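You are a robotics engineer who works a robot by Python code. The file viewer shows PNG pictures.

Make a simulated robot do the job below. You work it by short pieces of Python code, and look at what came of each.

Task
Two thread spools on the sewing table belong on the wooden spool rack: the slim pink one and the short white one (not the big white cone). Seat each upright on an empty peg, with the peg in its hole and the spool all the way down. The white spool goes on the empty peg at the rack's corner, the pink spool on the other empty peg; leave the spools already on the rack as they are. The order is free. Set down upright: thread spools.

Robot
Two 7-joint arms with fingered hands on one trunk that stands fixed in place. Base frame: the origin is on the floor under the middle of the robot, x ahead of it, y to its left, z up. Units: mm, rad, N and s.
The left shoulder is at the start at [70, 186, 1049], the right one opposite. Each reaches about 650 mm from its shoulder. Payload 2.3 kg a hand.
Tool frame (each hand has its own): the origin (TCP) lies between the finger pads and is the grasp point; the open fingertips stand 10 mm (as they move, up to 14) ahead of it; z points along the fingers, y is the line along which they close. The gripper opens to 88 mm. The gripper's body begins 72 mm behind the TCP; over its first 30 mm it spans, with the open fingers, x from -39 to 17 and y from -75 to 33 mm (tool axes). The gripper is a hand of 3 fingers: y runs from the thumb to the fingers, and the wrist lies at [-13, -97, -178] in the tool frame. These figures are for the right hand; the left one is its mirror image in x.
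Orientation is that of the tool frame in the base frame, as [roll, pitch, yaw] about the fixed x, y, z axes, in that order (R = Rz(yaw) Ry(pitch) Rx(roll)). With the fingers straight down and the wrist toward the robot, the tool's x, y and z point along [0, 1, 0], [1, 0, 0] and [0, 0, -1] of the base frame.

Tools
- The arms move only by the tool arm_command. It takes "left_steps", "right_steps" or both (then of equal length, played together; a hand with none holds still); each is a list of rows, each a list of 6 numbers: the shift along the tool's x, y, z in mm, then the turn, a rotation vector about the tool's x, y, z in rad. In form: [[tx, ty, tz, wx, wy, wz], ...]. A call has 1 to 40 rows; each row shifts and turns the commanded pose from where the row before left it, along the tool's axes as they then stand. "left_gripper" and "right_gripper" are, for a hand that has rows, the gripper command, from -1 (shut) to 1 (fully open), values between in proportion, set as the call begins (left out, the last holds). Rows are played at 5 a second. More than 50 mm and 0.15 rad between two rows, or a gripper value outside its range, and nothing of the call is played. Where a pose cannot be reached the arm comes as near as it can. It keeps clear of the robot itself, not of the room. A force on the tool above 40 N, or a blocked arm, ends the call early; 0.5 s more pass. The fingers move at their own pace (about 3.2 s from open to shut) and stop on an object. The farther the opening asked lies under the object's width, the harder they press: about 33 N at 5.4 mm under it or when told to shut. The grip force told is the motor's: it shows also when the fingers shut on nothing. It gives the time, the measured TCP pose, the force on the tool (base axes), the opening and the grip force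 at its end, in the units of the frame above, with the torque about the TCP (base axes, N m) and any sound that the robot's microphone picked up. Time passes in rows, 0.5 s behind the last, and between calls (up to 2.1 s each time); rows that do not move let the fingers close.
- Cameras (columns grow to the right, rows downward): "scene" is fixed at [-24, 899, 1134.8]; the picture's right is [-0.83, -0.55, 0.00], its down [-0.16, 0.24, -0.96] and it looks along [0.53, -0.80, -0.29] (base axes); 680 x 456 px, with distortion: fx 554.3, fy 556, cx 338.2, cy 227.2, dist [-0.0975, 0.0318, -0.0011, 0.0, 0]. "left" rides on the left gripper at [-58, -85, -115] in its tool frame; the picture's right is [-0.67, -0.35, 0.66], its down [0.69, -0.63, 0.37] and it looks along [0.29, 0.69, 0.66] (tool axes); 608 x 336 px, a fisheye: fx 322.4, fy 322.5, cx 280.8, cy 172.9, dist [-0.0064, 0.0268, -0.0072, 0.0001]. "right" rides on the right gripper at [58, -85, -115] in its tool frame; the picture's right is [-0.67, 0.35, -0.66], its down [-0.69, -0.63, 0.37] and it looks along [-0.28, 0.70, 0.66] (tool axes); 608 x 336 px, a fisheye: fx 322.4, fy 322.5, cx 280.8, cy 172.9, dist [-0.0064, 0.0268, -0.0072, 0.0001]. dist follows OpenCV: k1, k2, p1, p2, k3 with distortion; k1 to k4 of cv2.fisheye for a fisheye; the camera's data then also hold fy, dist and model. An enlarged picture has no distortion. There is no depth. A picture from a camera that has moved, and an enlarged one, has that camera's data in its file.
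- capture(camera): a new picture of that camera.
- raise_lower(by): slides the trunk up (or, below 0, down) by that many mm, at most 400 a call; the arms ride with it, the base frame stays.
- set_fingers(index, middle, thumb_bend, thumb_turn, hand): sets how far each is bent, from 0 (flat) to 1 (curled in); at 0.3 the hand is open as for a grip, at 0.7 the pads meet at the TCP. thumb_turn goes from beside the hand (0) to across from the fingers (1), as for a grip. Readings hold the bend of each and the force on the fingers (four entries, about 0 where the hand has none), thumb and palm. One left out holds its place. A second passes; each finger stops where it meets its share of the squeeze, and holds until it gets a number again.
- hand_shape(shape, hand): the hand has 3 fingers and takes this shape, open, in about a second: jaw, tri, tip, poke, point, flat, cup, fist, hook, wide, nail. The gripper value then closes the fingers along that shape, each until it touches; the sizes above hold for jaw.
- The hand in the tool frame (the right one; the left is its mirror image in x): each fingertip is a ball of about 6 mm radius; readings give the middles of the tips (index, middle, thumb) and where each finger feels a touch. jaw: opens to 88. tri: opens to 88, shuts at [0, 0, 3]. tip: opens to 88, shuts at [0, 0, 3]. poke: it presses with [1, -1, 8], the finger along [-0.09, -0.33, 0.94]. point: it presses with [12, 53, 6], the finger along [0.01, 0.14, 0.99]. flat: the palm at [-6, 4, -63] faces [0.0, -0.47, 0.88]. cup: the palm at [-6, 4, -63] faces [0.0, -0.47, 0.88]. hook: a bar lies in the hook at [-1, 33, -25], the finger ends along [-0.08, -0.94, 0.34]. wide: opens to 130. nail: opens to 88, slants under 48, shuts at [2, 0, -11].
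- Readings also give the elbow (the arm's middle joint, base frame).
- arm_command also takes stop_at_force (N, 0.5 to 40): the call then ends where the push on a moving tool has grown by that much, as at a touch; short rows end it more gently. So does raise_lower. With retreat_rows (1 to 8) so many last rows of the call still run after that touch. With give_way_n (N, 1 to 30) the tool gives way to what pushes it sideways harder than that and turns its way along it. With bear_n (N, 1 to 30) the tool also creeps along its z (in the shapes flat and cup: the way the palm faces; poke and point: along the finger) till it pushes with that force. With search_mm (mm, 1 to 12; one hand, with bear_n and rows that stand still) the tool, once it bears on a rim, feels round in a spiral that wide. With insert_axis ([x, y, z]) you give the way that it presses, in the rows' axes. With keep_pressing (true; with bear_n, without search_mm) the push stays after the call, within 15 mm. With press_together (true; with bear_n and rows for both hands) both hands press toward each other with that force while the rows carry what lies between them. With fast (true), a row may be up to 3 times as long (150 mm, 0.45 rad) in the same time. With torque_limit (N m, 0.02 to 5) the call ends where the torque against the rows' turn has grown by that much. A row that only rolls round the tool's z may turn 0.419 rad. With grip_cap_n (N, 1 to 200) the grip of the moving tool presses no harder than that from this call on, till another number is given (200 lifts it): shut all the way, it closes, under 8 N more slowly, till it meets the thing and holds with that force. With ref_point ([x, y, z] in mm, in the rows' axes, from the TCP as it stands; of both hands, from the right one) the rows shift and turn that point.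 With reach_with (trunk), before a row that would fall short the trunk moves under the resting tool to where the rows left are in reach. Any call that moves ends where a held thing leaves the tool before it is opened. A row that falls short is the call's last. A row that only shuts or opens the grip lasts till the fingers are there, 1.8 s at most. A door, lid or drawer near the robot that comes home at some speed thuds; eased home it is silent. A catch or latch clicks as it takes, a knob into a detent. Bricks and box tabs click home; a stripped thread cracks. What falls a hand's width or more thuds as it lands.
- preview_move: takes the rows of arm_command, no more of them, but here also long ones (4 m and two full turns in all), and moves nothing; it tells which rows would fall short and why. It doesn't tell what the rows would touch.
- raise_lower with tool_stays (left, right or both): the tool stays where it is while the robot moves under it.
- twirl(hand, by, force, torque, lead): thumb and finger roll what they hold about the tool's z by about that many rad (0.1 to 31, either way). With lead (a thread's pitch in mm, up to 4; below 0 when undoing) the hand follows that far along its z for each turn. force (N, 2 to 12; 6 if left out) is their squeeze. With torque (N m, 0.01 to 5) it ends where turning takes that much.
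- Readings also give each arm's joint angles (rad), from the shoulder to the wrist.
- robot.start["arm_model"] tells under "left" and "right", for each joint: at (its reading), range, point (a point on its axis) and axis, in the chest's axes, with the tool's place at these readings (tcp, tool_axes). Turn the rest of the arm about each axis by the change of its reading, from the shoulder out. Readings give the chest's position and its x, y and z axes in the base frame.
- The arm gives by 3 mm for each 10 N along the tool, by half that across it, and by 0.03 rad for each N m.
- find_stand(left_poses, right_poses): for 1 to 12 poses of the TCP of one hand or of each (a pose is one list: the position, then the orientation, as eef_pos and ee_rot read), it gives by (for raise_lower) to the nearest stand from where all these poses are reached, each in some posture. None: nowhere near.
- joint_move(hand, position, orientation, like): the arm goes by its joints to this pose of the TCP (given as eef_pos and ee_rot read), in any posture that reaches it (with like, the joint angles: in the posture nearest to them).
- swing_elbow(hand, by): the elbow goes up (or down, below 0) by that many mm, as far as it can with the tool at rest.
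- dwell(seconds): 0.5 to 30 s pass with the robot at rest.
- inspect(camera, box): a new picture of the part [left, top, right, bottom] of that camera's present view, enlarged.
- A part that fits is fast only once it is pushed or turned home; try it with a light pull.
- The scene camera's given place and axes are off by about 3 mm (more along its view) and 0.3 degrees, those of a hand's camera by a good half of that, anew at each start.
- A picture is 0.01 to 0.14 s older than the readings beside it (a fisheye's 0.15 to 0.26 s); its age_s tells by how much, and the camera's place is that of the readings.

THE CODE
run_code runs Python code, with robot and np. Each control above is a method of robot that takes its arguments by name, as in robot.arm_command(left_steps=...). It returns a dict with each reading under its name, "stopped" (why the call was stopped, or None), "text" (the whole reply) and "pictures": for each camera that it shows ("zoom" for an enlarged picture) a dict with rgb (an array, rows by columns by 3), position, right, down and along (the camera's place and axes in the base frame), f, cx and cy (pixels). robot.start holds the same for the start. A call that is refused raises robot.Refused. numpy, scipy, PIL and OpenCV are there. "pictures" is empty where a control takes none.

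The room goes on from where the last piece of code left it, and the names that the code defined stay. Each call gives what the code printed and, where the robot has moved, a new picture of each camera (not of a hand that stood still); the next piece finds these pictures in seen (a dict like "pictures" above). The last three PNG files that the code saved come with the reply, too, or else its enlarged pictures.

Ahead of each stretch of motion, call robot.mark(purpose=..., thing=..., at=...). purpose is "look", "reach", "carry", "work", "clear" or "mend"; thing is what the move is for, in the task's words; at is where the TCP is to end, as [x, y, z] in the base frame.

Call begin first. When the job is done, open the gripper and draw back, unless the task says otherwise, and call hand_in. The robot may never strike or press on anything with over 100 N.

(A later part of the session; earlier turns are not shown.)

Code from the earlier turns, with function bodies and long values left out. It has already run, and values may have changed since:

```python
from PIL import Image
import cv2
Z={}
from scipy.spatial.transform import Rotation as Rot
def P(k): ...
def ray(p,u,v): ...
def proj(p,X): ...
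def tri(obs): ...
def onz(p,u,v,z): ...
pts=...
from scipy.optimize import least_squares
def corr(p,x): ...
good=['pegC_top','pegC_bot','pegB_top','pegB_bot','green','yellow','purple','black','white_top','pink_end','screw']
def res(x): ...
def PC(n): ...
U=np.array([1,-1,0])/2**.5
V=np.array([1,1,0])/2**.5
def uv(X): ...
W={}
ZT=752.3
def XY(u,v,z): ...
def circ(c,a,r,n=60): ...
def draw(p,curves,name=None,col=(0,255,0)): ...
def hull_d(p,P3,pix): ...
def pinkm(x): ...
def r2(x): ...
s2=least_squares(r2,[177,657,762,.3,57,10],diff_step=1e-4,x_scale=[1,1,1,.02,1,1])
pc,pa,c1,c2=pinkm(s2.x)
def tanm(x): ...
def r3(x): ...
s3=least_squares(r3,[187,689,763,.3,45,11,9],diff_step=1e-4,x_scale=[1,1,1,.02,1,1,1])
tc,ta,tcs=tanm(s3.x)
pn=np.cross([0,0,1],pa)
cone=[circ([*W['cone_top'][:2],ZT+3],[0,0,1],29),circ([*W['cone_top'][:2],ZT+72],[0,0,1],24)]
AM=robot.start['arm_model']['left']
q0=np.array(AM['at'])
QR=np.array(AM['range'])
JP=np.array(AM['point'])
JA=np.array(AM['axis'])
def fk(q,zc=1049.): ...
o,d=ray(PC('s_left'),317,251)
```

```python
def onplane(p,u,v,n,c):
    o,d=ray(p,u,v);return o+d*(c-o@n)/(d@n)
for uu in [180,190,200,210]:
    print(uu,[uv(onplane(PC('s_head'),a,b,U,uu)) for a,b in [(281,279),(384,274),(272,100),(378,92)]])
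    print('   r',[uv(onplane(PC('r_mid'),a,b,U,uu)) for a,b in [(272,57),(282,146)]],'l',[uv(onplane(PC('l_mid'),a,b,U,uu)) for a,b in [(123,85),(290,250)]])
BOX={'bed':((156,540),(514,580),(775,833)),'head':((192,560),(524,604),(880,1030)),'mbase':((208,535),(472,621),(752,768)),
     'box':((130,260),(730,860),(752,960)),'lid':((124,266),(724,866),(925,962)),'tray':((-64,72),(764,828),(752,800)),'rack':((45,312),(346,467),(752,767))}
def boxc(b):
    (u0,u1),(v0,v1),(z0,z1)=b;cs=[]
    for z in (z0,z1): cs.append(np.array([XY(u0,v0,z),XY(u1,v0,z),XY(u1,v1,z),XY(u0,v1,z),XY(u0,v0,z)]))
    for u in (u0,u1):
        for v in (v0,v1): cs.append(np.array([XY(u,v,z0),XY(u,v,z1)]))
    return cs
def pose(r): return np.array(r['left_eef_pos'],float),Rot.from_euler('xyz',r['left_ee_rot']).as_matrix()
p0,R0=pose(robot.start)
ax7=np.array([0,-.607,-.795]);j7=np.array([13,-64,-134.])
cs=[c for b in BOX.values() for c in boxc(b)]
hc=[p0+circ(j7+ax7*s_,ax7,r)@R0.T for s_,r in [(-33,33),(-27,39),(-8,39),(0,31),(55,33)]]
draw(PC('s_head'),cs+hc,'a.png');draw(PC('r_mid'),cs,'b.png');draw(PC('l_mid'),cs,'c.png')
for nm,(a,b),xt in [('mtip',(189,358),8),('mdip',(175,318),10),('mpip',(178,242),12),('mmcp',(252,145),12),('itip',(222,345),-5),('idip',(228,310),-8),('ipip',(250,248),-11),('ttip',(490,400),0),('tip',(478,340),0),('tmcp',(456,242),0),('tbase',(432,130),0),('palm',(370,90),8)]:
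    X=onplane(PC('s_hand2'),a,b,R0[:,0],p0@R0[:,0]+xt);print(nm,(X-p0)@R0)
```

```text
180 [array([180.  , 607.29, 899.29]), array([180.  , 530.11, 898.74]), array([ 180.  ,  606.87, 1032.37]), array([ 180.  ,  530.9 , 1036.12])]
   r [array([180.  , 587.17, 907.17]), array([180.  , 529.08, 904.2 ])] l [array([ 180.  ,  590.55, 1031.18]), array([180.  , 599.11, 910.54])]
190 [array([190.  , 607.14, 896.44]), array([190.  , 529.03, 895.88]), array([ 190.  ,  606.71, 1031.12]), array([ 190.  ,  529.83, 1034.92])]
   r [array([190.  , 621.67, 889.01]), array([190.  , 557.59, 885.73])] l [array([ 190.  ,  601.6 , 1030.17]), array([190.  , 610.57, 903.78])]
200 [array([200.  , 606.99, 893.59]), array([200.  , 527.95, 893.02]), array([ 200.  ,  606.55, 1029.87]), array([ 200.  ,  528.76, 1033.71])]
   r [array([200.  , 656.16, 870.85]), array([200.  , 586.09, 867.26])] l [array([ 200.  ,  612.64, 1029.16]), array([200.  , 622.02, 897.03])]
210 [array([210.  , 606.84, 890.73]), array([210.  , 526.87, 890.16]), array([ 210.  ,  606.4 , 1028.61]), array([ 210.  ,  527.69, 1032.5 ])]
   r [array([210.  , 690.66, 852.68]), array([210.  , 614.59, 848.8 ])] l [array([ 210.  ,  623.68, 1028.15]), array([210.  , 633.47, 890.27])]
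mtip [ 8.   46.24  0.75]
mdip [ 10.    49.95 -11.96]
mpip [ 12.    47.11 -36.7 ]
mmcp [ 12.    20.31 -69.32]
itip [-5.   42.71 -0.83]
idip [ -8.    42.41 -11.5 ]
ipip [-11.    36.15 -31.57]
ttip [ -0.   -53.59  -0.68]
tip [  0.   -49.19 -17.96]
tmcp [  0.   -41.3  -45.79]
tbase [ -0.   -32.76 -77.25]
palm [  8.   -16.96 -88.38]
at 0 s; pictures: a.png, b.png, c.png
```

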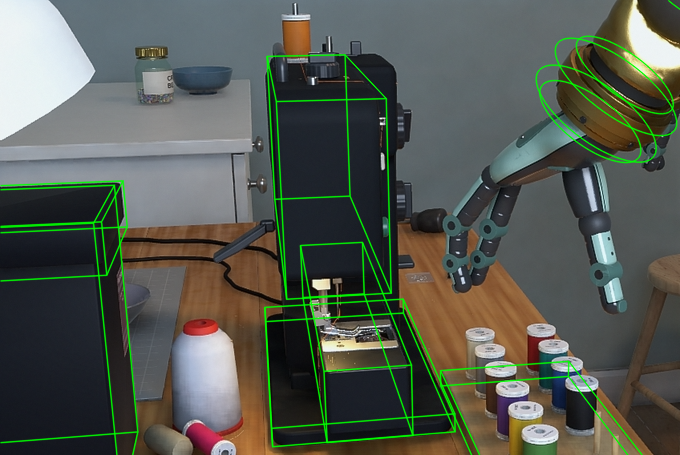

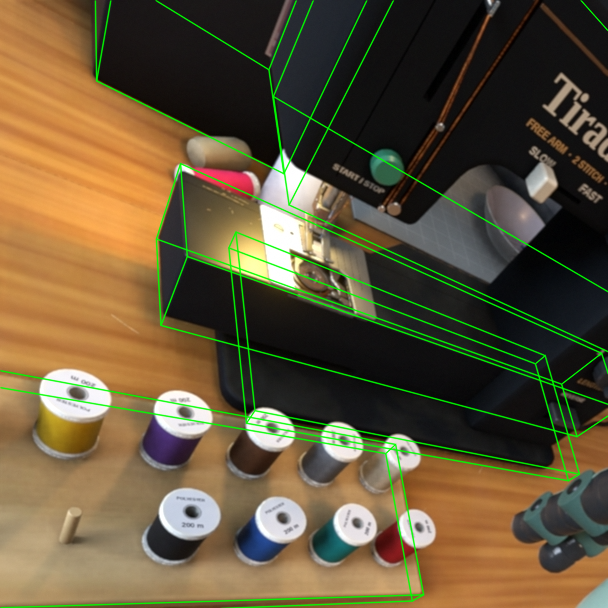

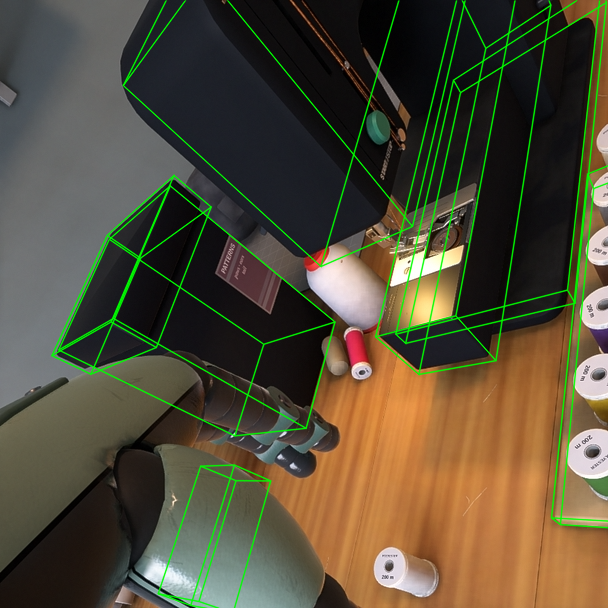

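```python
BOX['head']=((181,560),(525,608),(893,1040))
camp=np.array([-58,-85,-115.]);cama=np.array([.29,.69,.66])
def handpts(gap=36):
    h=gap/2+6;S=[];N=[]
    def add(n,p,r): S.append([*p,r]);N.append(n)
    def seg(n,a,b,ra,rb,k=4):
        for t in np.linspace(0,1,k): add(n,np.array(a)*(1-t)+np.array(b)*t,ra*(1-t)+rb*t)
    k=(h-6)/44
    ti=(0,-17-29*k,-17);tm=(0,-24-14*k,-45)
    seg('thumb',(0,-h,2),ti,6.5,10);seg('thumb',ti,tm,10,11);seg('thumb',tm,(0,-30,-75),11,15)
    for nm,xs in (('index',(-5,-8,-11,-12)),('middle',(9,11,13,14))):
        d=(xs[1],17+36*k,-5-7*k);pp=(xs[2],29+21*k,-28-8*k)
        seg(nm,(xs[0],h,3),d,6,8);seg(nm,d,pp,8,8);seg(nm,pp,(xs[3],23,-68),8,9)
    for x in (-6,10,26): seg('palm',(x,18,-72),(x,-40,-102),12,15,6)
    for s_,r in [(-35,26),(-28,34),(-18,34),(-8,34)]:
        for q in circ(j7+ax7*s_,ax7,r,25): add('cuff',q,0)
    seg('wrist',j7,j7+ax7*55,29,31,5)
    add('cam',camp-10*cama,22);seg('cam',camp-10*cama,j7-ax7*18,8,8,6)
    return np.array(S),N
def sd(Xw):
    Q=np.stack([Xw@U,Xw@V,Xw[:,2]],1);out={}
    for n,b in BOX.items():
        lo=np.array([a[0] for a in b]);hi=np.array([a[1] for a in b])
        d=np.maximum(lo-Q,Q-hi);out[n]=np.linalg.norm(np.maximum(d,0),axis=1)+np.minimum(d.max(1),0)
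    for n,(c,r,zt) in CYL.items():
        d=np.stack([np.linalg.norm(Xw[:,:2]-c[:2],axis=1)-r,Xw[:,2]-zt],1)
        out[n]=np.linalg.norm(np.maximum(d,0),axis=1)+np.minimum(d.max(1),0)
    return out
CYL={'cone':(W['cone_top'],30,843)}
for i in range(6):
    CYL['a%d'%i]=(XY(69.5+44*i,434.5,0),13,809)
    if i>1: CYL['b%d'%i]=(XY(69.5+44*i,378.5,0),13,809)
def clear(p,R,gap=36,k=3):
    S,N=handpts(gap);o=sd(p+S[:,:3]@R.T);L=[]
    for n,d in o.items():
        d=d-S[:,3];i=d.argmin();L.append((round(float(d[i])),n,N[i]))
    return sorted(L)[:k]
ez=np.array([0,0,1.])
def Rpink(phi,psi=0,dl=0,side=1):
    phi,psi,dl=np.radians([phi,psi,dl])
    y=side*pn;z=np.sin(phi)*pa-np.cos(phi)*ez;R=np.stack([np.cross(y,z),y,z],1)
    return Rot.from_rotvec(ez*dl).as_matrix()@Rot.from_rotvec(-pa*psi*side).as_matrix()@R
G=pc+pa*11
for side in (1,-1):
  for phi in (0,10,20,30,40,50,60,70):
    for psi in (0,10,20,30):
        R=Rpink(phi,psi,0,side);p=G-R[:,2]*3;w=p+R@[13,-97,-178]
        print(side,phi,psi,'wr',round(np.hypot(w[0]-72,w[1]-187)),round(w[2]),clear(p,R))
```

```text
1 0 0 wr 491 943 [(-69, 'head', 'wrist'), (12, 'mbase', 'thumb'), (22, 'box', 'index')]
1 0 10 wr 505 957 [(-40, 'head', 'wrist'), (15, 'mbase', 'thumb'), (17, 'box', 'index')]
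1 0 20 wr 522 966 [(-9, 'head', 'wrist'), (13, 'box', 'index'), (18, 'mbase', 'thumb')]
1 0 30 wr 542 968 [(4, 'box', 'index'), (20, 'mbase', 'thumb'), (23, 'head', 'wrist')]
1 10 0 wr 463 938 [(-43, 'head', 'wrist'), (12, 'mbase', 'thumb'), (19, 'bed', 'cuff')]
1 10 10 wr 477 952 [(-28, 'head', 'wrist'), (15, 'mbase', 'thumb'), (19, 'box', 'index')]
1 10 20 wr 495 961 [(-12, 'head', 'wrist'), (16, 'box', 'index'), (18, 'mbase', 'thumb')]
1 10 30 wr 515 963 [(10, 'box', 'index'), (20, 'head', 'wrist'), (20, 'mbase', 'thumb')]
1 20 0 wr 436 928 [(-29, 'head', 'cam'), (10, 'bed', 'cuff'), (12, 'mbase', 'thumb')]
1 20 10 wr 451 942 [(-20, 'head', 'cam'), (15, 'mbase', 'thumb'), (22, 'bed', 'cuff')]
1 20 20 wr 468 951 [(4, 'head', 'cam'), (18, 'box', 'index'), (18, 'mbase', 'thumb')]
1 20 30 wr 488 954 [(16, 'box', 'index'), (20, 'mbase', 'thumb'), (25, 'head', 'cuff')]
1 30 0 wr 412 913 [(-30, 'head', 'cam'), (0, 'bed', 'cuff'), (12, 'mbase', 'thumb')]
1 30 10 wr 426 927 [(-31, 'head', 'cam'), (12, 'bed', 'cuff'), (15, 'mbase', 'thumb')]
1 30 20 wr 443 937 [(-7, 'head', 'cam'), (18, 'mbase', 'thumb'), (22, 'box', 'index')]
1 30 30 wr 461 941 [(18, 'head', 'cam'), (19, 'box', 'index'), (20, 'mbase', 'thumb')]
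1 40 0 wr 390 893 [(-26, 'head', 'cam'), (-3, 'bed', 'cuff'), (12, 'mbase', 'thumb')]
1 40 10 wr 403 907 [(-30, 'head', 'cam'), (6, 'bed', 'cuff'), (15, 'mbase', 'thumb')]
1 40 20 wr 419 918 [(-16, 'head', 'cam'), (18, 'bed', 'cuff'), (18, 'mbase', 'thumb')]
1 40 30 wr 436 924 [(11, 'head', 'cam'), (20, 'mbase', 'thumb'), (23, 'box', 'index')]
1 50 0 wr 373 869 [(-18, 'head', 'cam'), (0, 'bed', 'cuff'), (13, 'mbase', 'thumb')]
1 50 10 wr 384 884 [(-10, 'head', 'cam'), (7, 'bed', 'cuff'), (15, 'mbase', 'thumb')]
1 50 20 wr 397 895 [(2, 'head', 'cam'), (16, 'bed', 'cuff'), (18, 'mbase', 'thumb')]
1 50 30 wr 413 903 [(17, 'head', 'cam'), (20, 'mbase', 'thumb'), (26, 'bed', 'cuff')]
1 60 0 wr 359 842 [(3, 'head', 'cam'), (9, 'bed', 'cuff'), (13, 'mbase', 'thumb')]
1 60 10 wr 368 857 [(8, 'head', 'cam'), (14, 'bed', 'cuff'), (15, 'mbase', 'thumb')]
1 60 20 wr 379 870 [(17, 'mbase', 'thumb'), (19, 'bed', 'cuff'), (19, 'head', 'cam')]
1 60 30 wr 391 879 [(20, 'mbase', 'thumb'), (25, 'bed', 'cuff'), (30, 'head', 'cam')]
1 70 0 wr 350 812 [(9, 'bed', 'cam'), (14, 'mbase', 'thumb'), (17, 'a0', 'wrist')]
1 70 10 wr 356 828 [(15, 'mbase', 'thumb'), (18, 'bed', 'cuff'), (26, 'head', 'cam')]
1 70 20 wr 364 842 [(17, 'mbase', 'thumb'), (22, 'bed', 'cuff'), (33, 'head', 'cam')]
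1 70 30 wr 373 854 [(20, 'mbase', 'thumb'), (26, 'bed', 'cuff'), (34, 'box', 'index')]
-1 0 0 wr 617 943 [(-49, 'lid', 'wrist'), (-48, 'box', 'wrist'), (3, 'cone', 'palm')]
-1 0 10 wr 597 957 [(-32, 'lid', 'wrist'), (-26, 'box', 'wrist'), (2, 'cone', 'palm')]
-1 0 20 wr 576 966 [(-1, 'lid', 'wrist'), (2, 'cone', 'palm'), (4, 'mbase', 'middle')]
-1 0 30 wr 556 968 [(-2, 'mbase', 'middle'), (4, 'cone', 'palm'), (12, 'head', 'cuff')]
-1 10 0 wr 593 943 [(-37, 'lid', 'wrist'), (-31, 'box', 'wrist'), (10, 'mbase', 'index')]
-1 10 10 wr 572 957 [(-18, 'lid', 'wrist'), (-12, 'box', 'wrist'), (7, 'mbase', 'middle')]
-1 10 20 wr 550 965 [(3, 'mbase', 'middle'), (13, 'lid', 'wrist'), (18, 'cone', 'palm')]
-1 10 30 wr 530 967 [(-3, 'mbase', 'middle'), (3, 'head', 'cuff'), (14, 'bed', 'index')]
-1 20 0 wr 571 937 [(-12, 'lid', 'wrist'), (-6, 'box', 'wrist'), (10, 'mbase', 'middle')]
-1 20 10 wr 549 951 [(-2, 'lid', 'wrist'), (6, 'box', 'wrist'), (6, 'mbase', 'middle')]
-1 20 20 wr 527 959 [(1, 'mbase', 'middle'), (18, 'bed', 'index'), (19, 'head', 'cuff')]
-1 20 30 wr 506 962 [(-5, 'mbase', 'middle'), (-1, 'head', 'cuff'), (11, 'bed', 'index')]
-1 30 0 wr 550 926 [(10, 'mbase', 'middle'), (11, 'box', 'cuff'), (15, 'lid', 'wrist')]
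-1 30 10 wr 529 940 [(6, 'mbase', 'middle'), (21, 'lid', 'wrist'), (23, 'bed', 'index')]
-1 30 20 wr 507 949 [(0, 'mbase', 'middle'), (16, 'bed', 'index'), (25, 'head', 'cuff')]
-1 30 30 wr 486 952 [(-5, 'mbase', 'middle'), (6, 'head', 'cuff'), (9, 'bed', 'palm')]
-1 40 0 wr 531 909 [(10, 'mbase', 'middle'), (26, 'box', 'cuff'), (27, 'bed', 'index')]
-1 40 10 wr 511 924 [(5, 'mbase', 'middle'), (21, 'bed', 'index'), (28, 'cone', 'middle')]
-1 40 20 wr 491 934 [(0, 'mbase', 'middle'), (14, 'bed', 'index'), (28, 'cone', 'middle')]
-1 40 30 wr 470 938 [(-1, 'mbase', 'middle'), (8, 'bed', 'palm'), (23, 'head', 'cuff')]
-1 50 0 wr 516 889 [(9, 'mbase', 'middle'), (24, 'bed', 'index'), (29, 'cone', 'middle')]
-1 50 10 wr 498 904 [(5, 'mbase', 'middle'), (20, 'bed', 'index'), (29, 'cone', 'middle')]
-1 50 20 wr 479 914 [(2, 'mbase', 'middle'), (14, 'bed', 'palm'), (29, 'cone', 'middle')]
-1 50 30 wr 460 920 [(1, 'mbase', 'middle'), (7, 'bed', 'palm'), (29, 'cone', 'middle')]
-1 60 0 wr 503 864 [(10, 'mbase', 'middle'), (23, 'bed', 'index'), (30, 'cone', 'middle')]
-1 60 10 wr 488 879 [(5, 'mbase', 'middle'), (20, 'bed', 'index'), (30, 'cone', 'middle')]
-1 60 20 wr 472 891 [(4, 'mbase', 'middle'), (13, 'bed', 'palm'), (30, 'cone', 'middle')]
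-1 60 30 wr 454 899 [(4, 'mbase', 'middle'), (6, 'bed', 'palm'), (30, 'cone', 'middle')]
-1 70 0 wr 494 836 [(10, 'mbase', 'middle'), (23, 'bed', 'index'), (32, 'cone', 'middle')]
-1 70 10 wr 482 852 [(6, 'mbase', 'middle'), (20, 'bed', 'palm'), (32, 'cone', 'middle')]
-1 70 20 wr 469 865 [(5, 'mbase', 'middle'), (13, 'bed', 'palm'), (32, 'cone', 'middle')]
-1 70 30 wr 455 875 [(5, 'mbase', 'middle'), (6, 'bed', 'palm'), (32, 'cone', 'middle')]
at 0 s; pictures: none, as the robot has not moved
```

```python
Z['l_pins']=robot.inspect(camera='left',box=[320,265,460,336])
Z['s_pins']=robot.inspect(camera='scene',box=[275,325,415,420])
Z['l_tips']=robot.inspect(camera='left',box=[215,125,305,205])
for k in ['l_pins','s_pins','l_tips']:
    v=Z[k]
    print(v['text']); print({a:(b if a!='rgb' else b.shape) for a,b in v['pictures']['zoom'].items()})
for t in robot.start['left_fingertips']:
    print(proj(P('l_tips'),p0+R0@t),proj(PC('l_tips'),p0+R0@t),proj(P('s_hand2'),p0+R0@t),proj(PC('s_hand2'),p0+R0@t))
print((P('l_tips')['position']-p0)@R0,[P('l_tips')[a]@R0 for a in ('right','down','along')])
```

```text
3.36 times; it has an f, cx and cy of its own
{'position': array([ 232.3,  273.9, 1053.5]), 'right': array([-0.35, -0.67, -0.65]), 'down': array([-0.63,  0.68, -0.37]), 'along': array([ 0.69,  0.28, -0.66]), 'f': 1082.6, 'cx': -136.1, 'cy': -194.6, 'age_s': 0.217, 'rgb': (608, 608, 3)}
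4.69 times; it has an f, cx and cy of its own
{'position': array([ -24. ,  899. , 1134.8]), 'right': array([-0.83, -0.55,  0.  ]), 'down': array([-0.16,  0.24, -0.96]), 'along': array([ 0.53, -0.8 , -0.29]), 'f': 2598.0, 'cx': 307.5, 'cy': -458.8, 'age_s': 0.038, 'rgb': (455, 680, 3)}
6.63 times; it has an f, cx and cy of its own
{'position': array([ 232.3,  273.9, 1053.5]), 'right': array([-0.35, -0.67, -0.65]), 'down': array([-0.63,  0.68, -0.37]), 'along': array([ 0.69,  0.28, -0.66]), 'f': 2136.4, 'cx': 445.6, 'cy': 357.7, 'age_s': 0.217, 'rgb': (608, 608, 3)}
[[370.88 311.28]] [[371.89 298.5 ]] [[198.09 339.14]] [[206.05 353.1 ]]
[[271.69 405.62]] [[272.04 393.59]] [[171.51 348.81]] [[179.53 362.89]]
[[ 872.12 1441.66]] [[ 876.77 1434.22]] [[470.07 390.33]] [[478.82 404.5 ]]
[ -59.9   -86.34 -115.34] [array([-0.67, -0.35,  0.66]), array([ 0.68, -0.63,  0.37]), array([0.29, 0.69, 0.66])]
at 0 s; pictures: 020_zoom.png, 021_zoom.png, 022_zoom.png
```

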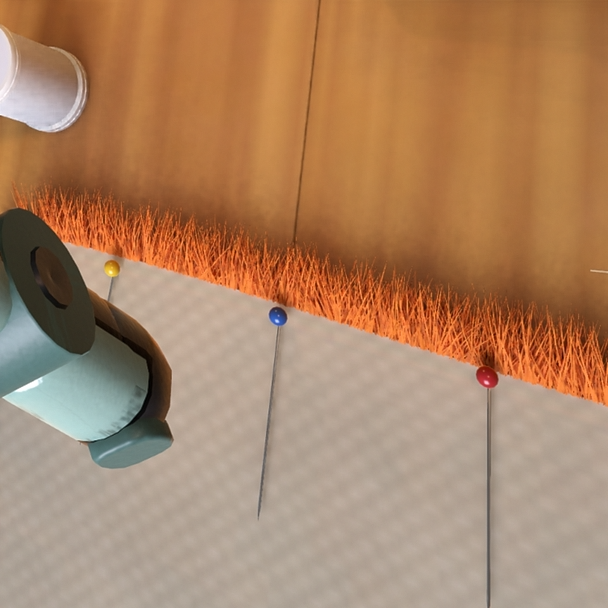

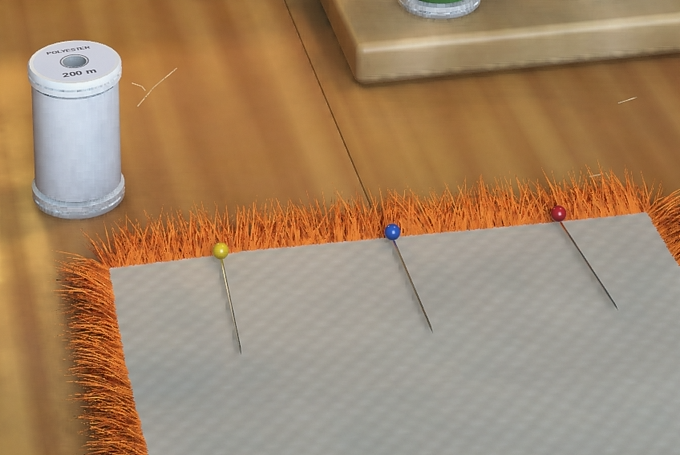

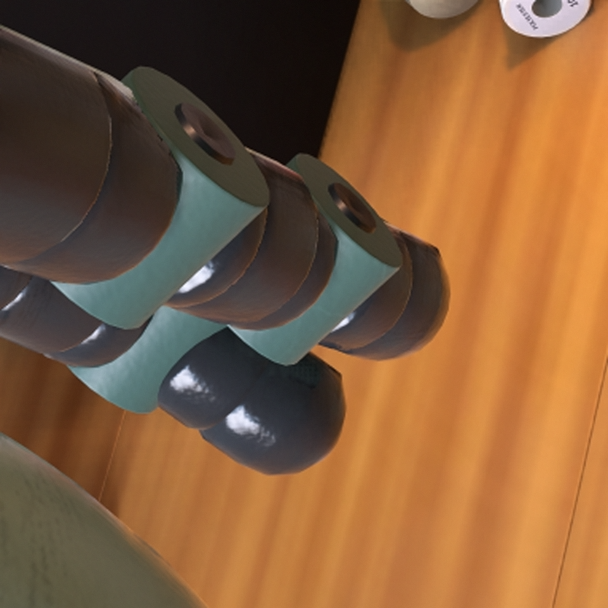

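```python
from scipy.interpolate import CubicSpline,PchipInterpolator
from scipy.spatial.transform import Slerp
LAST=robot.start
def cur(): return pose(LAST)
def path(ps,Rs,step=28,astep=0.10,ease=True,n=None):
    ps=np.array(ps,float);Rr=Rot.from_matrix(np.array(Rs))
    d=[max(np.linalg.norm(ps[i+1]-ps[i])/step,(Rr[i].inv()*Rr[i+1]).magnitude()/astep,1e-3) for i in range(len(ps)-1)]
    s=np.r_[0,np.cumsum(d)]
    if n is None: n=max(1,int(np.ceil(s[-1]*(1.25 if ease else 1))))
    t=np.linspace(0,1,n+1)
    if ease and n>2: t=0.5*t+0.5*(3*t**2-2*t**3)
    t=np.clip(t*s[-1],0,s[-1])
    return PchipInterpolator(s,ps)(t),Slerp(s,Rr)(t).as_matrix()
def rows_of(Pp,Rm):
    return [[*map(float,Rm[i].T@(Pp[i+1]-Pp[i])),*map(float,Rot.from_matrix(Rm[i].T@Rm[i+1]).as_rotvec())] for i in range(len(Pp)-1)]
def plan(wps,start=None,**k):
    p,R=start if start is not None else cur()
    return path([p]+[w[0] for w in wps],[R]+[w[1] for w in wps],**k)
def show(r):
    print('stopped:',r['stopped'],'t',r['time_s'])
    for k in ['left_eef_pos','left_ee_rot','left_force','left_wrist_torque','left_finger_gap','left_grip_force','left_bend','left_finger forces','left_fingertips','left_joint angles','left_elbow','chest position']: print('  ',k,r.get(k))
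    for k in r:
        if 'touch' in k or 'mean' in k: print('  ',k,r[k])
def run(rows,**k):
    global LAST
    LAST=robot.arm_command(left_steps=rows,**k);show(LAST);return LAST
def gv(mm): return mm/44-1
RD=np.array([[0,1,0],[1,0,0],[0,0,-1.]])
wt=W['white_top'];pC=W['pegC_top'];pB=W['pegB_top']
gw=np.array([wt[0],wt[1]-1.5,785.])
rows=[];st=cur()
for wps in ([(gw+[0,0,28],RD)],[(gw,RD)],[(gw+[0,0,60],RD),(np.array([pC[0],pC[1]+40,850]),RD),(np.array([pC[0],pC[1]-1.5,840]),RD)],[(np.array([pC[0],pC[1]-1.5,799]),RD)]):
    rows+=rows_of(*plan(wps,st,step=40));st=wps[-1]
print(len(rows),robot.preview_move(left_steps=rows)['text'])
def eul(R): return list(map(float,Rot.from_matrix(R).as_euler('xyz')))
R=Rpink(60,10,-3);p=G-R[:,2]*3
print(p,eul(R),robot.find_stand(left_poses=[[*map(float,p),*eul(R)]])['text'])
```

```text
17 left hand would fall short: row 13, 14, 15 (row 13: joint 4 at its end (1 is at the shoulder); short by 11.0 mm and 0.0 rad; the last pose is in reach with the trunk moved by 50.0 mm; with reach_with the robot looks for a place from which the rows are in reach)
left fingertips at the last pose, as now bent (base frame): [[364.0, 211.0, 797.0], [365.0, 225.0, 796.0], [265.0, 216.0, 798.0]]
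[598.   337.16 763.76] [-2.8025554626175087, 1.0214548367816776, 3.0798094130193645] by: -200.0
at 0 s; pictures: scene
```

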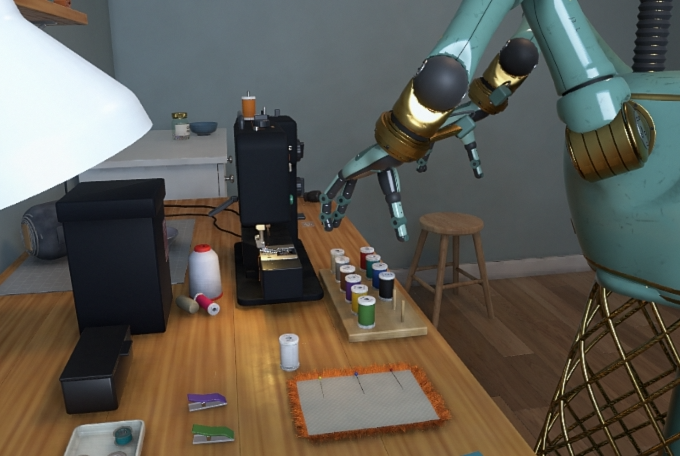

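```python
JAn=JA/np.linalg.norm(JA,axis=1)[:,None]
def rod(a,t):
    K=np.array([[0,-a[2],a[1]],[a[2],0,-a[0]],[-a[1],a[0],0]]);return np.eye(3)+np.sin(t)*K+(1-np.cos(t))*K@K
TA=np.array(AM['tool_axes']).T;TT=np.array(AM['tcp'])
def fk(q,zc=1049.,jac=False):
    Rm=np.eye(3);t=np.zeros(3);ps=[];axs=[]
    for i in range(7):
        ps.append(Rm@JP[i]+t);axs.append(Rm@JAn[i])
        Ri=rod(JAn[i],q[i]-q0[i]);t=t+Rm@(JP[i]-Ri@JP[i]);Rm=Rm@Ri
    off=np.array([6.5,3.5,zc-2.5]);p=Rm@TT+t+off;ps=np.array(ps)+off
    if jac:
        axs=np.array(axs);return p,Rm@TA,np.vstack([np.cross(axs,p-ps).T/200,axs.T])
    return p,Rm@TA,ps
def ik(p,R,q,zc=1049.,it=60):
    q=np.array(q,float)
    for _ in range(it):
        pp,RR,J=fk(q,zc,True);e=np.r_[(p-pp)/200,Rot.from_matrix(R@RR.T).as_rotvec()]
        if np.linalg.norm(e)<1e-3: return q,True
        dq=J.T@np.linalg.solve(J@J.T+1e-3*np.eye(6),e);dq*=min(1,.4/np.abs(dq).max())
        q=np.clip(q+dq,QR[:,0],QR[:,1])
    return q,False
rng=np.random.default_rng(0)
def fam(p,R,zc=1049.,n=40,m=10):
    L=[]
    for _ in range(n):
        q,ok=ik(p,R,rng.uniform(QR[:,0],QR[:,1]),zc)
        if ok: L.append((min((q-QR[:,0]).min(),(QR[:,1]-q).min()),q,fk(q,zc)[2][3]))
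    L.sort(key=lambda a:a[2][2])
    for a in L[::max(1,len(L)//m)]: print('   margin %.2f'%a[0],a[1],'elbow',a[2].round())
R=Rpink(60,10,-3);p=G-R[:,2]*3
for zc in (1049,980):
    print('pink',zc);fam(p,R,zc)
Rz=lambda d:Rot.from_euler('z',d,degrees=True).as_matrix()
for yw in (-30,-45,-60,-90):
    print('white',yw);fam(np.array([pC[0],pC[1],845]),Rz(yw)@RD,m=5)
```

```text
pink 1049
   margin 0.00 [ 0.68  0.09 -2.57  0.91  0.07  0.54 -2.17] elbow [232. 220. 884.]
   margin 0.00 [ 1.01 -0.12 -1.7   0.91 -0.06  0.54 -3.  ] elbow [270. 183. 928.]
   margin 0.52 [ 0.86  0.71  2.05  0.91  0.14  0.44 -0.54] elbow [221. 322. 934.]
   margin 0.84 [ 1.    0.75  1.73  0.91  0.11  0.42 -0.26] elbow [229. 326. 951.]
   margin 0.13 [ 1.2  -0.1  -1.26  0.91 -0.11  0.52  2.87] elbow [285. 186. 958.]
   margin 0.88 [1.25 0.72 1.15 0.91 0.04 0.41 0.24] elbow [246. 323. 980.]
   margin 0.88 [1.27 0.72 1.11 0.91 0.04 0.4  0.29] elbow [247. 322. 982.]
   margin 0.88 [1.33 0.69 0.95 0.91 0.01 0.4  0.44] elbow [253. 318. 989.]
   margin 0.88 [1.35 0.68 0.9  0.91 0.   0.4  0.49] elbow [255. 317. 992.]
   margin 0.48 [ 1.45  0.08 -0.59  0.91 -0.16  0.48  2.18] elbow [ 296.  219. 1000.]
   margin 0.88 [ 1.45  0.59  0.59  0.91 -0.05  0.41  0.81] elbow [ 266.  304. 1004.]
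   margin 0.88 [ 1.48  0.55  0.47  0.91 -0.06  0.41  0.94] elbow [ 271.  298. 1008.]
   margin 0.88 [ 1.48  0.55  0.46  0.91 -0.07  0.41  0.95] elbow [ 271.  297. 1008.]
   margin 0.88 [ 1.5   0.49  0.32  0.91 -0.09  0.41  1.11] elbow [ 276.  289. 1012.]
pink 980
   margin 0.00 [ 0.73  0.04 -2.57  1.2  -0.03  0.84 -2.12] elbow [239. 209. 821.]
   margin 0.15 [ 0.79  0.78  2.41  1.21  0.32  0.7  -0.94] elbow [208. 337. 868.]
   margin 0.07 [ 0.88  0.84  2.21  1.21 -2.8  -0.67  2.34] elbow [210. 345. 883.]
   margin 0.00 [ 1.41 -0.21 -1.26  1.21 -0.35  0.67  3.  ] elbow [297. 161. 935.]
   margin 0.00 [ 1.44  0.89  1.2   1.2  -2.79 -0.53  3.  ] elbow [231. 351. 950.]
   margin 1.17 [1.59 0.84 0.92 1.21 0.31 0.49 0.09] elbow [240. 345. 968.]
   margin 0.09 [ 1.61 -0.11 -0.88  1.21  2.77 -0.58 -0.52] elbow [303. 181. 973.]
   margin 1.01 [1.81 0.61 0.33 1.21 0.12 0.42 0.77] elbow [ 265.  311. 1003.]
   margin 0.00 [ 1.79  0.15 -0.4   1.21  2.86 -0.47 -1.17] elbow [ 297.  229. 1008.]
   margin 0.90 [1.84 0.5  0.15 1.21 0.02 0.42 1.06] elbow [ 274.  294. 1011.]
   margin 0.86 [ 1.85  0.46  0.09  1.21 -0.02  0.42  1.16] elbow [ 277.  287. 1012.]
white -30
   margin 0.00 [-0.67  1.44 -2.57  2.46 -1.92 -0.97  0.35] elbow [  78.  416. 1022.]
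   margin 0.05 [ 2.13  1.66  0.89  2.46 -1.92 -0.92  0.38] elbow [  79.  417. 1034.]
   margin 0.05 [ 1.85  1.64  1.16  2.46  1.23  0.89 -2.75] elbow [  80.  417. 1040.]
   margin 0.00 [ 0.37  1.7   2.57  2.46  1.22  0.75 -2.68] elbow [  85.  416. 1070.]
   margin 0.05 [ 2.92  0.91 -0.27  2.46  0.7   0.23 -1.94] elbow [ 124.  371. 1175.]
   margin 0.05 [ 2.43 -0.11 -0.61  2.46 -1.22  1.01  0.42] elbow [ 236.  174. 1208.]
   margin 0.00 [ 2.76  0.52 -0.35  2.46  2.18 -0.32  3.  ] elbow [ 165.  308. 1220.]
white -45
   margin 0.03 [-0.7   1.48 -2.53  2.34 -1.63 -0.91 -0.09] elbow [  82.  416. 1030.]
   margin 0.18 [ 1.01  1.63  1.98  2.34 -1.59 -0.8  -0.09] elbow [  85.  417. 1051.]
   margin 0.00 [ 0.4   1.67  2.57  2.34 -1.57 -0.74 -0.09] elbow [  87.  416. 1063.]
   margin 0.10 [ 2.86  0.85 -0.27  2.34 -0.36 -0.09 -1.08] elbow [ 134.  363. 1182.]
   margin 0.00 [ 2.86  0.84 -0.27  2.34  2.86  0.09  1.98] elbow [ 134.  362. 1183.]
   margin 0.18 [ 2.36 -0.11 -0.68  2.34 -1.45  1.12  0.39] elbow [ 246.  176. 1198.]
white -60
   margin 0.00 [0.46 1.56 2.57 2.2  1.8  0.91 2.62] elbow [  97.  416. 1042.]
   margin 0.31 [ 1.24  1.56  1.78  2.2  -1.33 -0.9  -0.53] elbow [  97.  416. 1044.]
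   margin 0.31 [2.06 1.56 0.96 2.2  1.82 0.89 2.61] elbow [  97.  416. 1045.]
   margin 0.00 [-0.7   1.58 -2.57  2.2   1.82  0.88  2.61] elbow [  98.  416. 1047.]
   margin 0.03 [ 2.81  0.92 -0.19  2.2   2.83  0.34  1.79] elbow [ 138.  372. 1168.]
   margin 0.00 [ 2.76  0.76 -0.25  2.2  -2.86  0.34  1.25] elbow [ 154.  348. 1190.]
white -90
   margin 0.00 [ 0.63  1.26  2.57  1.93 -1.22 -1.4  -1.04] elbow [138. 401. 992.]
   margin 0.56 [1.09 1.36 2.01 1.94 2.04 1.25 2.03] elbow [ 138.  407. 1025.]
   margin 0.58 [ 1.82  1.36  1.18  1.93 -0.97 -1.11 -1.2 ] elbow [ 141.  407. 1056.]
   margin 0.45 [ 2.52  1.05  0.21  1.94 -0.5  -0.83 -1.57] elbow [ 159.  383. 1130.]
   margin 0.48 [ 2.35  0.08 -0.53  1.93 -2.14  1.15  0.32] elbow [ 249.  216. 1192.]
   margin 0.40 [ 2.47  0.35 -0.32  1.94 -2.47  0.91  0.57] elbow [ 222.  272. 1200.]
at 0 s; pictures: none, as the robot has not moved
```

```python
Rw=Rz(-45)@RD;Rc=Rz(-85)@RD
offw=np.array([1.5,0,0])
gw=np.array([wt[0],wt[1],785.])-Rw@offw
pcw=np.array([pC[0],pC[1],0])-Rc@offw
rows=[];st=cur()
for wps in ([(gw+[-4,-3,55],Rz(-42)@RD),(gw+[0,0,30],Rw)],[(gw,Rw)],[(gw+[-3,-6,45],Rw),(pcw+[5,45,856],Rz(-80)@RD),(pcw+[0,0,842],Rc)],[(pcw+[0,0,799],Rc)]):
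    Pp,Rm=plan(wps,st,step=30)
    print(min(clear(a,b,50,1) for a,b in zip(Pp,Rm)))
    rows+=rows_of(Pp,Rm);st=wps[-1]
pv=robot.preview_move(left_steps=rows);print(len(rows),pv['text'])
if 'fall short' not in pv['text'] or 'no row' in pv['text']:
    robot.mark(purpose='reach',thing='short white spool',at=[float(a) for a in gw])
    run(rows_of(*plan([(gw+[-4,-3,55],Rz(-42)@RD),(gw+[0,0,30],Rw)],step=30)),left_gripper=gv(50))
    print(LAST['text'])
    print(gw+[0,0,30],eul(Rw))
```

```text
[(90, 'rack', 'index')]
[(77, 'rack', 'index')]
[(37, 'a0', 'middle')]
[(22, 'a0', 'thumb')]
27 every row is in reach
left fingertips at the last pose, as now bent (base frame): [[313.0, 168.0, 797.0], [327.0, 169.0, 796.0], [309.0, 268.0, 798.0]]
stopped: None t 2.7
   left_eef_pos [391.1, 394.5, 814.3]
   left_ee_rot [-3.138, 0.002, 0.789]
   left_force [-0.2, 0.1, -0.8]
   left_wrist_torque [-0.02, 0.01, -0.01]
   left_finger_gap 50.2
   left_grip_force 0.1
   left_bend [0.47, 0.47, 0.47, 1.0]
   left_finger forces [0.0, 0.0, 0.0, 0.0, 0.0, 0.0]
   left_fingertips [[-4.5, 30.6, 3.2], [8.9, 31.1, 2.6], [-0.2, -30.4, 3.2]]
   left_joint angles [2.046, 0.538, -0.693, 1.234, -1.951, 1.19, 0.859]
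   left_elbow [243.6, 316.4, 1119.4]
   chest position [4.1, 2.3, 1049.3]
time_s: 2.7
left_eef_pos: [391.1, 394.5, 814.3]
left_ee_rot: [-3.138, 0.002, 0.789]
left_force: [-0.2, 0.1, -0.8]
left_wrist_torque: [-0.02, 0.01, -0.01]
left_finger_gap: 50.2
left_grip_force: 0.1
left_shape: jaw
left_bend: [0.47, 0.47, 0.47, 1.0]
left_finger forces: [0.0, 0.0, 0.0, 0.0, 0.0, 0.0]
left_fingertips: [[-4.5, 30.6, 3.2], [8.9, 31.1, 2.6], [-0.2, -30.4, 3.2]]
left_joint angles: [2.046, 0.538, -0.693, 1.234, -1.951, 1.19, 0.859]
left_elbow: [243.6, 316.4, 1119.4]
right_eef_pos: [322.1, 63.9, 967.2]
right_ee_rot: [-3.139, 0.002, 1.57]
right_force: [0.0, -0.1, 0.4]
right_wrist_torque: [0.02, 0.02, -0.02]
right_finger_gap: 87.9
right_grip_force: 0.1
right_shape: jaw
right_bend: [0.3, 0.3, 0.3, 0.97]
right_finger forces: [0.0, 0.0, 0.1, 0.0, 0.0, 0.0]
right_fingertips: [[5.5, 48.4, 0.8], [-9.1, 50.5, 2.1], [0.0, -50.1, 0.7]]
right_joint angles: [2.47, -0.058, 1.321, 1.892, 1.735, 1.246, -1.25]
right_elbow: [217.3, -150.0, 1222.5]
left joints allow a turn about the tool's z of: [0.524, -2.269]
trunk travel left (down, up): [-607.0, 233.0]
chest position: [4.1, 2.3, 1049.3]
chest axes: [[1.0, 0.0, -0.0045], [0.0, 1.0, -0.0034], [0.0045, 0.0034, 1.0]]
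[391.79 393.16 815.  ] [3.141592653589793, 0.0, 0.7853981633974483]
at 3 s; pictures: scene, left
```

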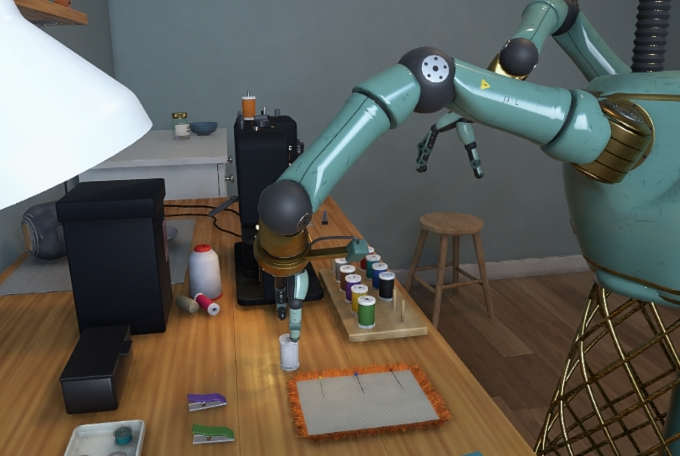

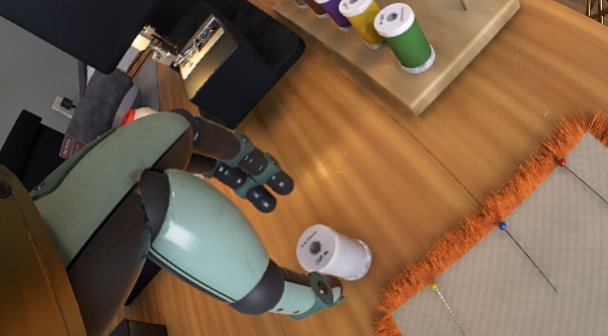

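```python
POSE={}
def zoom(n,cam,box):
    Z[n]=robot.inspect(camera=cam,box=[int(b) for b in box]);POSE[n]=(cur(),np.array(LAST['left_fingertips']));return P(n)
zoom('l_w2','left',[235,160,385,320]);zoom('s_w2','scene',[245,280,345,380]);zoom('l_g2','left',[320,0,450,80])
p,R=cur()
print((P('l_w2')['position']-p)@R,[P('l_w2')[a]@R for a in ('right','down','along')])
def ball(pic,c,r): return circ(c,np.array(c)-pic['position'],r)
for n in ['l_w2','s_w2','l_g2']:
    pic=PC(n)
    cs=[circ(wt,ez,12.7),circ(wt,ez,3.1),circ([wt[0],wt[1],ZT],ez,12.7),circ(W['green'],ez,3.1),circ(W['yellow'],ez,3.1)]+[ball(pic,p+R@t,6) for t in LAST['left_fingertips']]
    draw(pic,cs,n+'.png');print(n,proj(pic,wt),pic['f'])
```

```text
[ -57.7   -83.71 -115.68] [array([-0.67, -0.35,  0.66]), array([ 0.69, -0.63,  0.36]), array([0.29, 0.69, 0.66])]
l_w2 [[321.73 276.17]] 1101.9
s_w2 [[312.87 261.6 ]] 2490.9
l_g2 [[  -6.73 1105.88]] 1163.1
at 3 s; pictures: l_w2.png, s_w2.png, l_g2.png
```

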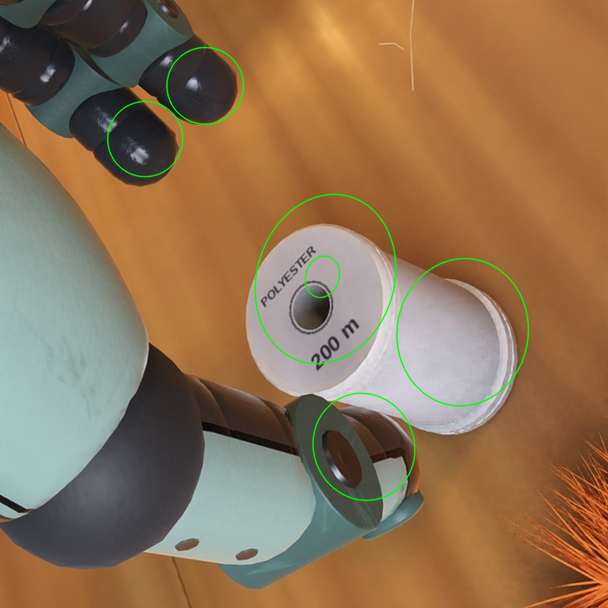

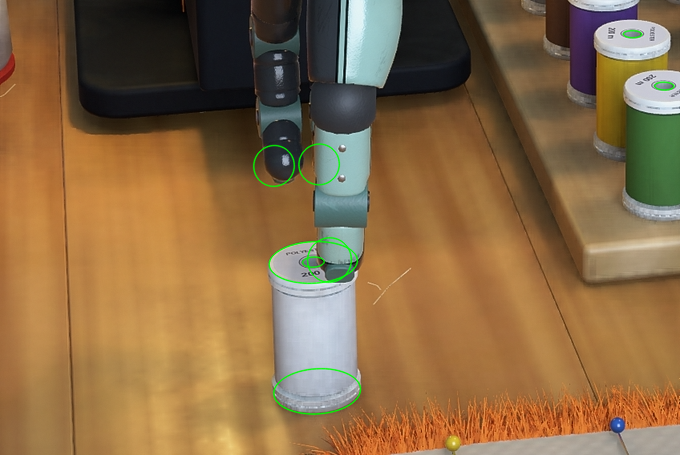

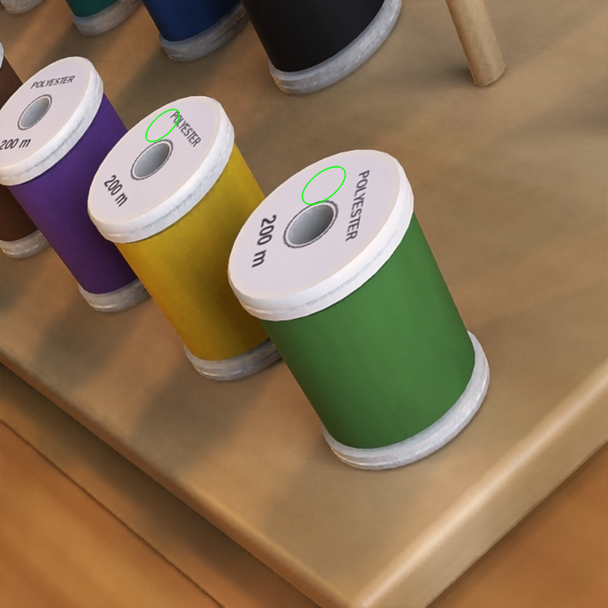

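```python
VIEW={0:dict(pose=pose(robot.start),tips=np.array(robot.start['left_fingertips']),cam=P('l_rack')),
      1:dict(pose=cur(),tips=np.array(LAST['left_fingertips']),cam=P('l_w2'))}
VOF={n:0 for n in Z};VOF.update(l_w2=1,s_w2=1,l_g2=1)
def camR(p): return np.stack([p['right'],p['down'],p['along']],1)
def orth(M): return Rot.from_matrix(M).as_matrix()
HR=Rot.from_matrix([v['pose'][1].T@camR(v['cam']) for v in VIEW.values()]).mean().as_matrix();HP=camp.copy()
OBS={k:[(n,u,v,2. if 'bot' in k else 1.) for n,u,v in pts[k]] for k in good}
OBS['white_top']+=[('l_w2',311,307,1)];OBS['green']+=[('l_g2',310,224,1.5)];OBS['yellow']+=[('l_g2',152,160,1.5)];OBS['purple']+=[('l_g2',35,113,1.5)];OBS['pegC_bot']+=[('l_g2',489,72,4)]
zoom('l_p2','left',[420,145,580,305]);VOF['l_p2']=1
def blob(n,u,v,fn,w=25):
    im=P(n)['rgb'].astype(float);m=fn(im[...,0],im[...,1],im[...,2]);yy,xx=np.mgrid[:m.shape[0],:m.shape[1]]
    m&=(abs(xx-u)<w)&(abs(yy-v)<w);return xx[m].mean(),yy[m].mean()
OBS['pin_y']=[('l_pins',112,269,1.5),('s_pins',220.5,250.5,1.5)]
OBS['pin_b']=[('l_pins',277.5,316.5,1.5),('s_pins',392,231.5,1.5)]
OBS['pin_r']=[('l_pins',487,377,1.5),('s_pins',558.5,213.5,1.5)]
TIPO=[('l_tips',0,379,291,6),('l_tips',1,273,402,6),('l_w2',0,199,87,3),('l_w2',1,141,147,3),
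      ('s_hand2',1,189,358,3),('s_hand2',0,220,345,4),('s_hand2',2,490,400,4),('s_w2',1,283,160,3),('s_w2',2,341,258,5)]
def toolpose(vi,x):
    p,R=VIEW[vi]['pose'];return p+x[:3],Rot.from_rotvec(x[3:6]).as_matrix()@R
def camof(n,xs,xr,xh,xv):
    pic=P(n)
    if n[0]=='s': return corr(pic,xs)
    if n[0]=='r':
        q=dict(pic);q.update({a:P('r_rack')[a] for a in ('position','right','down','along')});return corr(q,xr)
    p,R=toolpose(VOF[n],xv[VOF[n]]);C=R@Rot.from_rotvec(xh[3:]).as_matrix()@HR
    q=dict(pic);q.update(position=p+R@(HP+xh[:3]),right=C[:,0],down=C[:,1],along=C[:,2]);return q
SOL={}
def BA(verbose=True):
    ks=list(OBS);vs=list(VIEW);nv=len(vs)
    def un(x): return x[:6],x[6:12],x[12:18],{v:x[18+6*i:24+6*i] for i,v in enumerate(vs)},x[18+6*nv:].reshape(-1,3)
    def f(x):
        xs,xr,xh,xv,Xs=un(x);r=[xs/np.repeat([2.5,.004],3),xr/np.repeat([2.5,.005],3),xh/np.repeat([1.3,.003],3)]
        for v in vs: r.append(xv[v]/np.repeat([2,.005],3))
        C={}
        def cm(n):
            if n not in C: C[n]=camof(n,xs,xr,xh,xv)
            return C[n]
        for k,X in zip(ks,Xs):
            for n,u,v,s_ in OBS[k]: r.append((proj(cm(n),X)[0]-[u,v])/s_)
        for n,i,u,v,s_ in TIPO:
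            p,R=toolpose(VOF[n],xv[VOF[n]]);r.append((proj(cm(n),p+R@VIEW[VOF[n]]['tips'][i])[0]-[u,v])/s_)
        D=dict(zip(ks,Xs))
        r.append(np.array([D['green'][2]-D['purple'][2],D['green'][2]-D['black'][2],D['green'][2]-D['yellow'][2],D['pin_y'][2]-D['pin_r'][2]])/.2)
        return np.concatenate(r)
    x0=np.concatenate([np.zeros(18+6*nv)]+[tri([o[:3] for o in OBS[k]])[0] for k in ks])
    s=least_squares(f,x0,x_scale='jac');xs,xr,xh,xv,Xs=un(s.x)
    SOL.update(xs=xs,xr=xr,xh=xh,xv=xv);W.update(dict(zip(ks,Xs)))
    if verbose:
        m=np.repeat([1,1000],3);print('cost',s.cost,len(s.fun),'max',np.abs(s.fun).max(),'\n scene',xs*m,'\n right',xr*m,'\n eye',xh*m)
        for v in vs: print(' view',v,xv[v]*m)
        for k in ks: print(' ',k,W[k],uv(W[k]))
def PC(n): return camof(n,SOL['xs'],SOL['xr'],SOL['xh'],SOL['xv'])
BA()
p,R=toolpose(1,SOL['xv'][1]);print('spool top in tool',(W['white_top']-p)@R)
print([proj(PC('l_p2'),W[k]) for k in ('pin_y','pin_b','pin_r')])
```

```text
cost 1017.4706668089441 134 max 36.10026330737628 
 scene [ 2.08  1.61  1.4  -2.05 -1.76  1.95] 
 right [-0.23  1.42 -4.52 -3.43 -6.88  6.63] 
 eye [ 0.14  0.59 -0.47  5.77  0.3   1.86]
 view 0 [-0.85 -1.85  0.43 13.87 -0.45 12.  ]
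 view 1 [ -0.33  -0.08   1.57  -1.36  19.21 -14.21]
  pegC_top [317.85 219.22 798.73] [ 69.75 379.77 798.73]
  pegC_bot [321.56 217.82 766.43] [ 73.35 381.4  766.43]
  pegB_top [348.58 188.92 799.4 ] [112.9  380.07 799.4 ]
  pegB_bot [348.67 189.01 765.35] [112.9  380.2  765.35]
  green [356.62 259.24 806.97] [ 68.86 435.48 806.97]
  yellow [387.61 228.59 807.06] [112.45 435.72 807.06]
  purple [418.06 198.01 807.08] [155.6  435.63 807.08]
  black [379.89 158.28 807.11] [156.7  380.55 807.11]
  white_top [393.09 397.52 793.82] [ -3.14 559.05 793.82]
  pink_end [588.5  343.16 762.57] [173.48 658.78 762.57]
  screw [545.49 253.53 832.04] [206.45 565.   832.04]
  pin_y [336.33 406.34 758.06] [-49.51 525.14 758.06]
  pin_b [303.28 372.46 758.02] [-48.92 477.82 758.02]
  pin_r [270.27 338.7  757.98] [-48.38 430.61 757.98]
spool top in tool [ 4.2  -0.24 21.99]
[array([[ 49.42, 386.28]]), array([[223.7, 258.3]]), array([[431.38, 106.16]])]
at 3 s; pictures: 032_zoom.png
```

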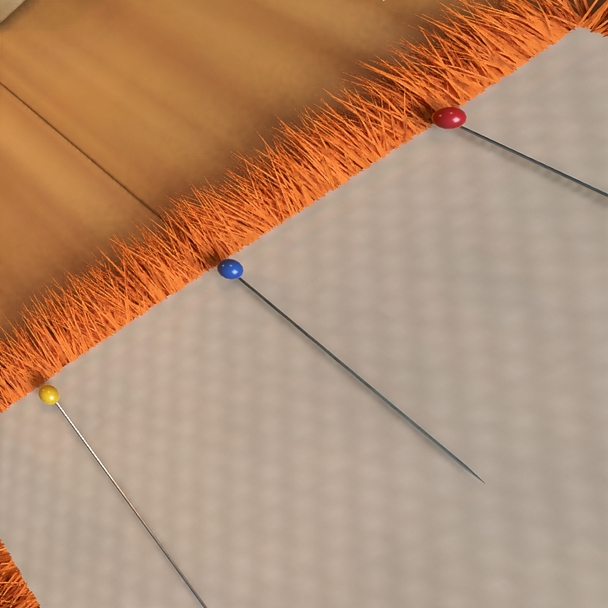

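```python
OBS['pegB_bot'].append(OBS['pegC_bot'].pop())
OBS['pin_y'].append(('l_p2',49,395,1.5));OBS['pin_b'].append(('l_p2',230.5,269,1.5));OBS['pin_r'].append(('l_p2',449,118,1.5))
BA()
p,R=toolpose(1,SOL['xv'][1]);print('spool top in tool',(W['white_top']-p)@R)
```

```text
cost 17.244352748752668 140 max 1.8532027313686286 
 scene [ 1.51  1.6   1.2  -0.41 -2.71  3.12] 
 right [ 0.25  0.09 -0.29 -0.08  0.93 -0.51] 
 eye [ 0.58  1.4   1.36  0.94 -0.77  0.18]
 view 0 [-1.06  0.18 -0.76  0.99 -0.22  2.52]
 view 1 [-0.07 -1.26  0.18 -3.48  1.96 -0.92]
  pegC_top [318.42 220.   797.71] [ 69.59 380.72 797.71]
  pegC_bot [318.26 220.19 763.89] [ 69.35 380.74 763.89]
  pegB_top [349.53 189.01 797.97] [113.5  380.8  797.97]
  pegB_bot [349.53 189.   763.99] [113.51 380.8  763.99]
  green [357.98 259.88 805.91] [ 69.37 436.89 805.91]
  yellow [389.29 228.75 805.92] [113.52 437.02 805.92]
  purple [420.48 197.68 805.91] [157.55 437.11 805.91]
  black [381.   157.77 805.9 ] [157.85 380.97 805.9 ]
  white_top [394.33 396.32 792.12] [ -1.4  559.08 792.12]
  pink_end [592.11 341.41 759.8 ] [177.27 660.09 759.8 ]
  screw [547.84 252.67 830.48] [208.72 566.05 830.48]
  pin_y [338.15 405.48 756.11] [-47.61 525.83 756.11]
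  pin_b [304.93 371.95 756.22] [-47.39 478.63 756.22]
  pin_r [271.96 338.69 756.08] [-47.19 431.79 756.08]
spool top in tool [ 4.64  0.23 22.33]
at 3 s; pictures: none, as the robot has not moved
```

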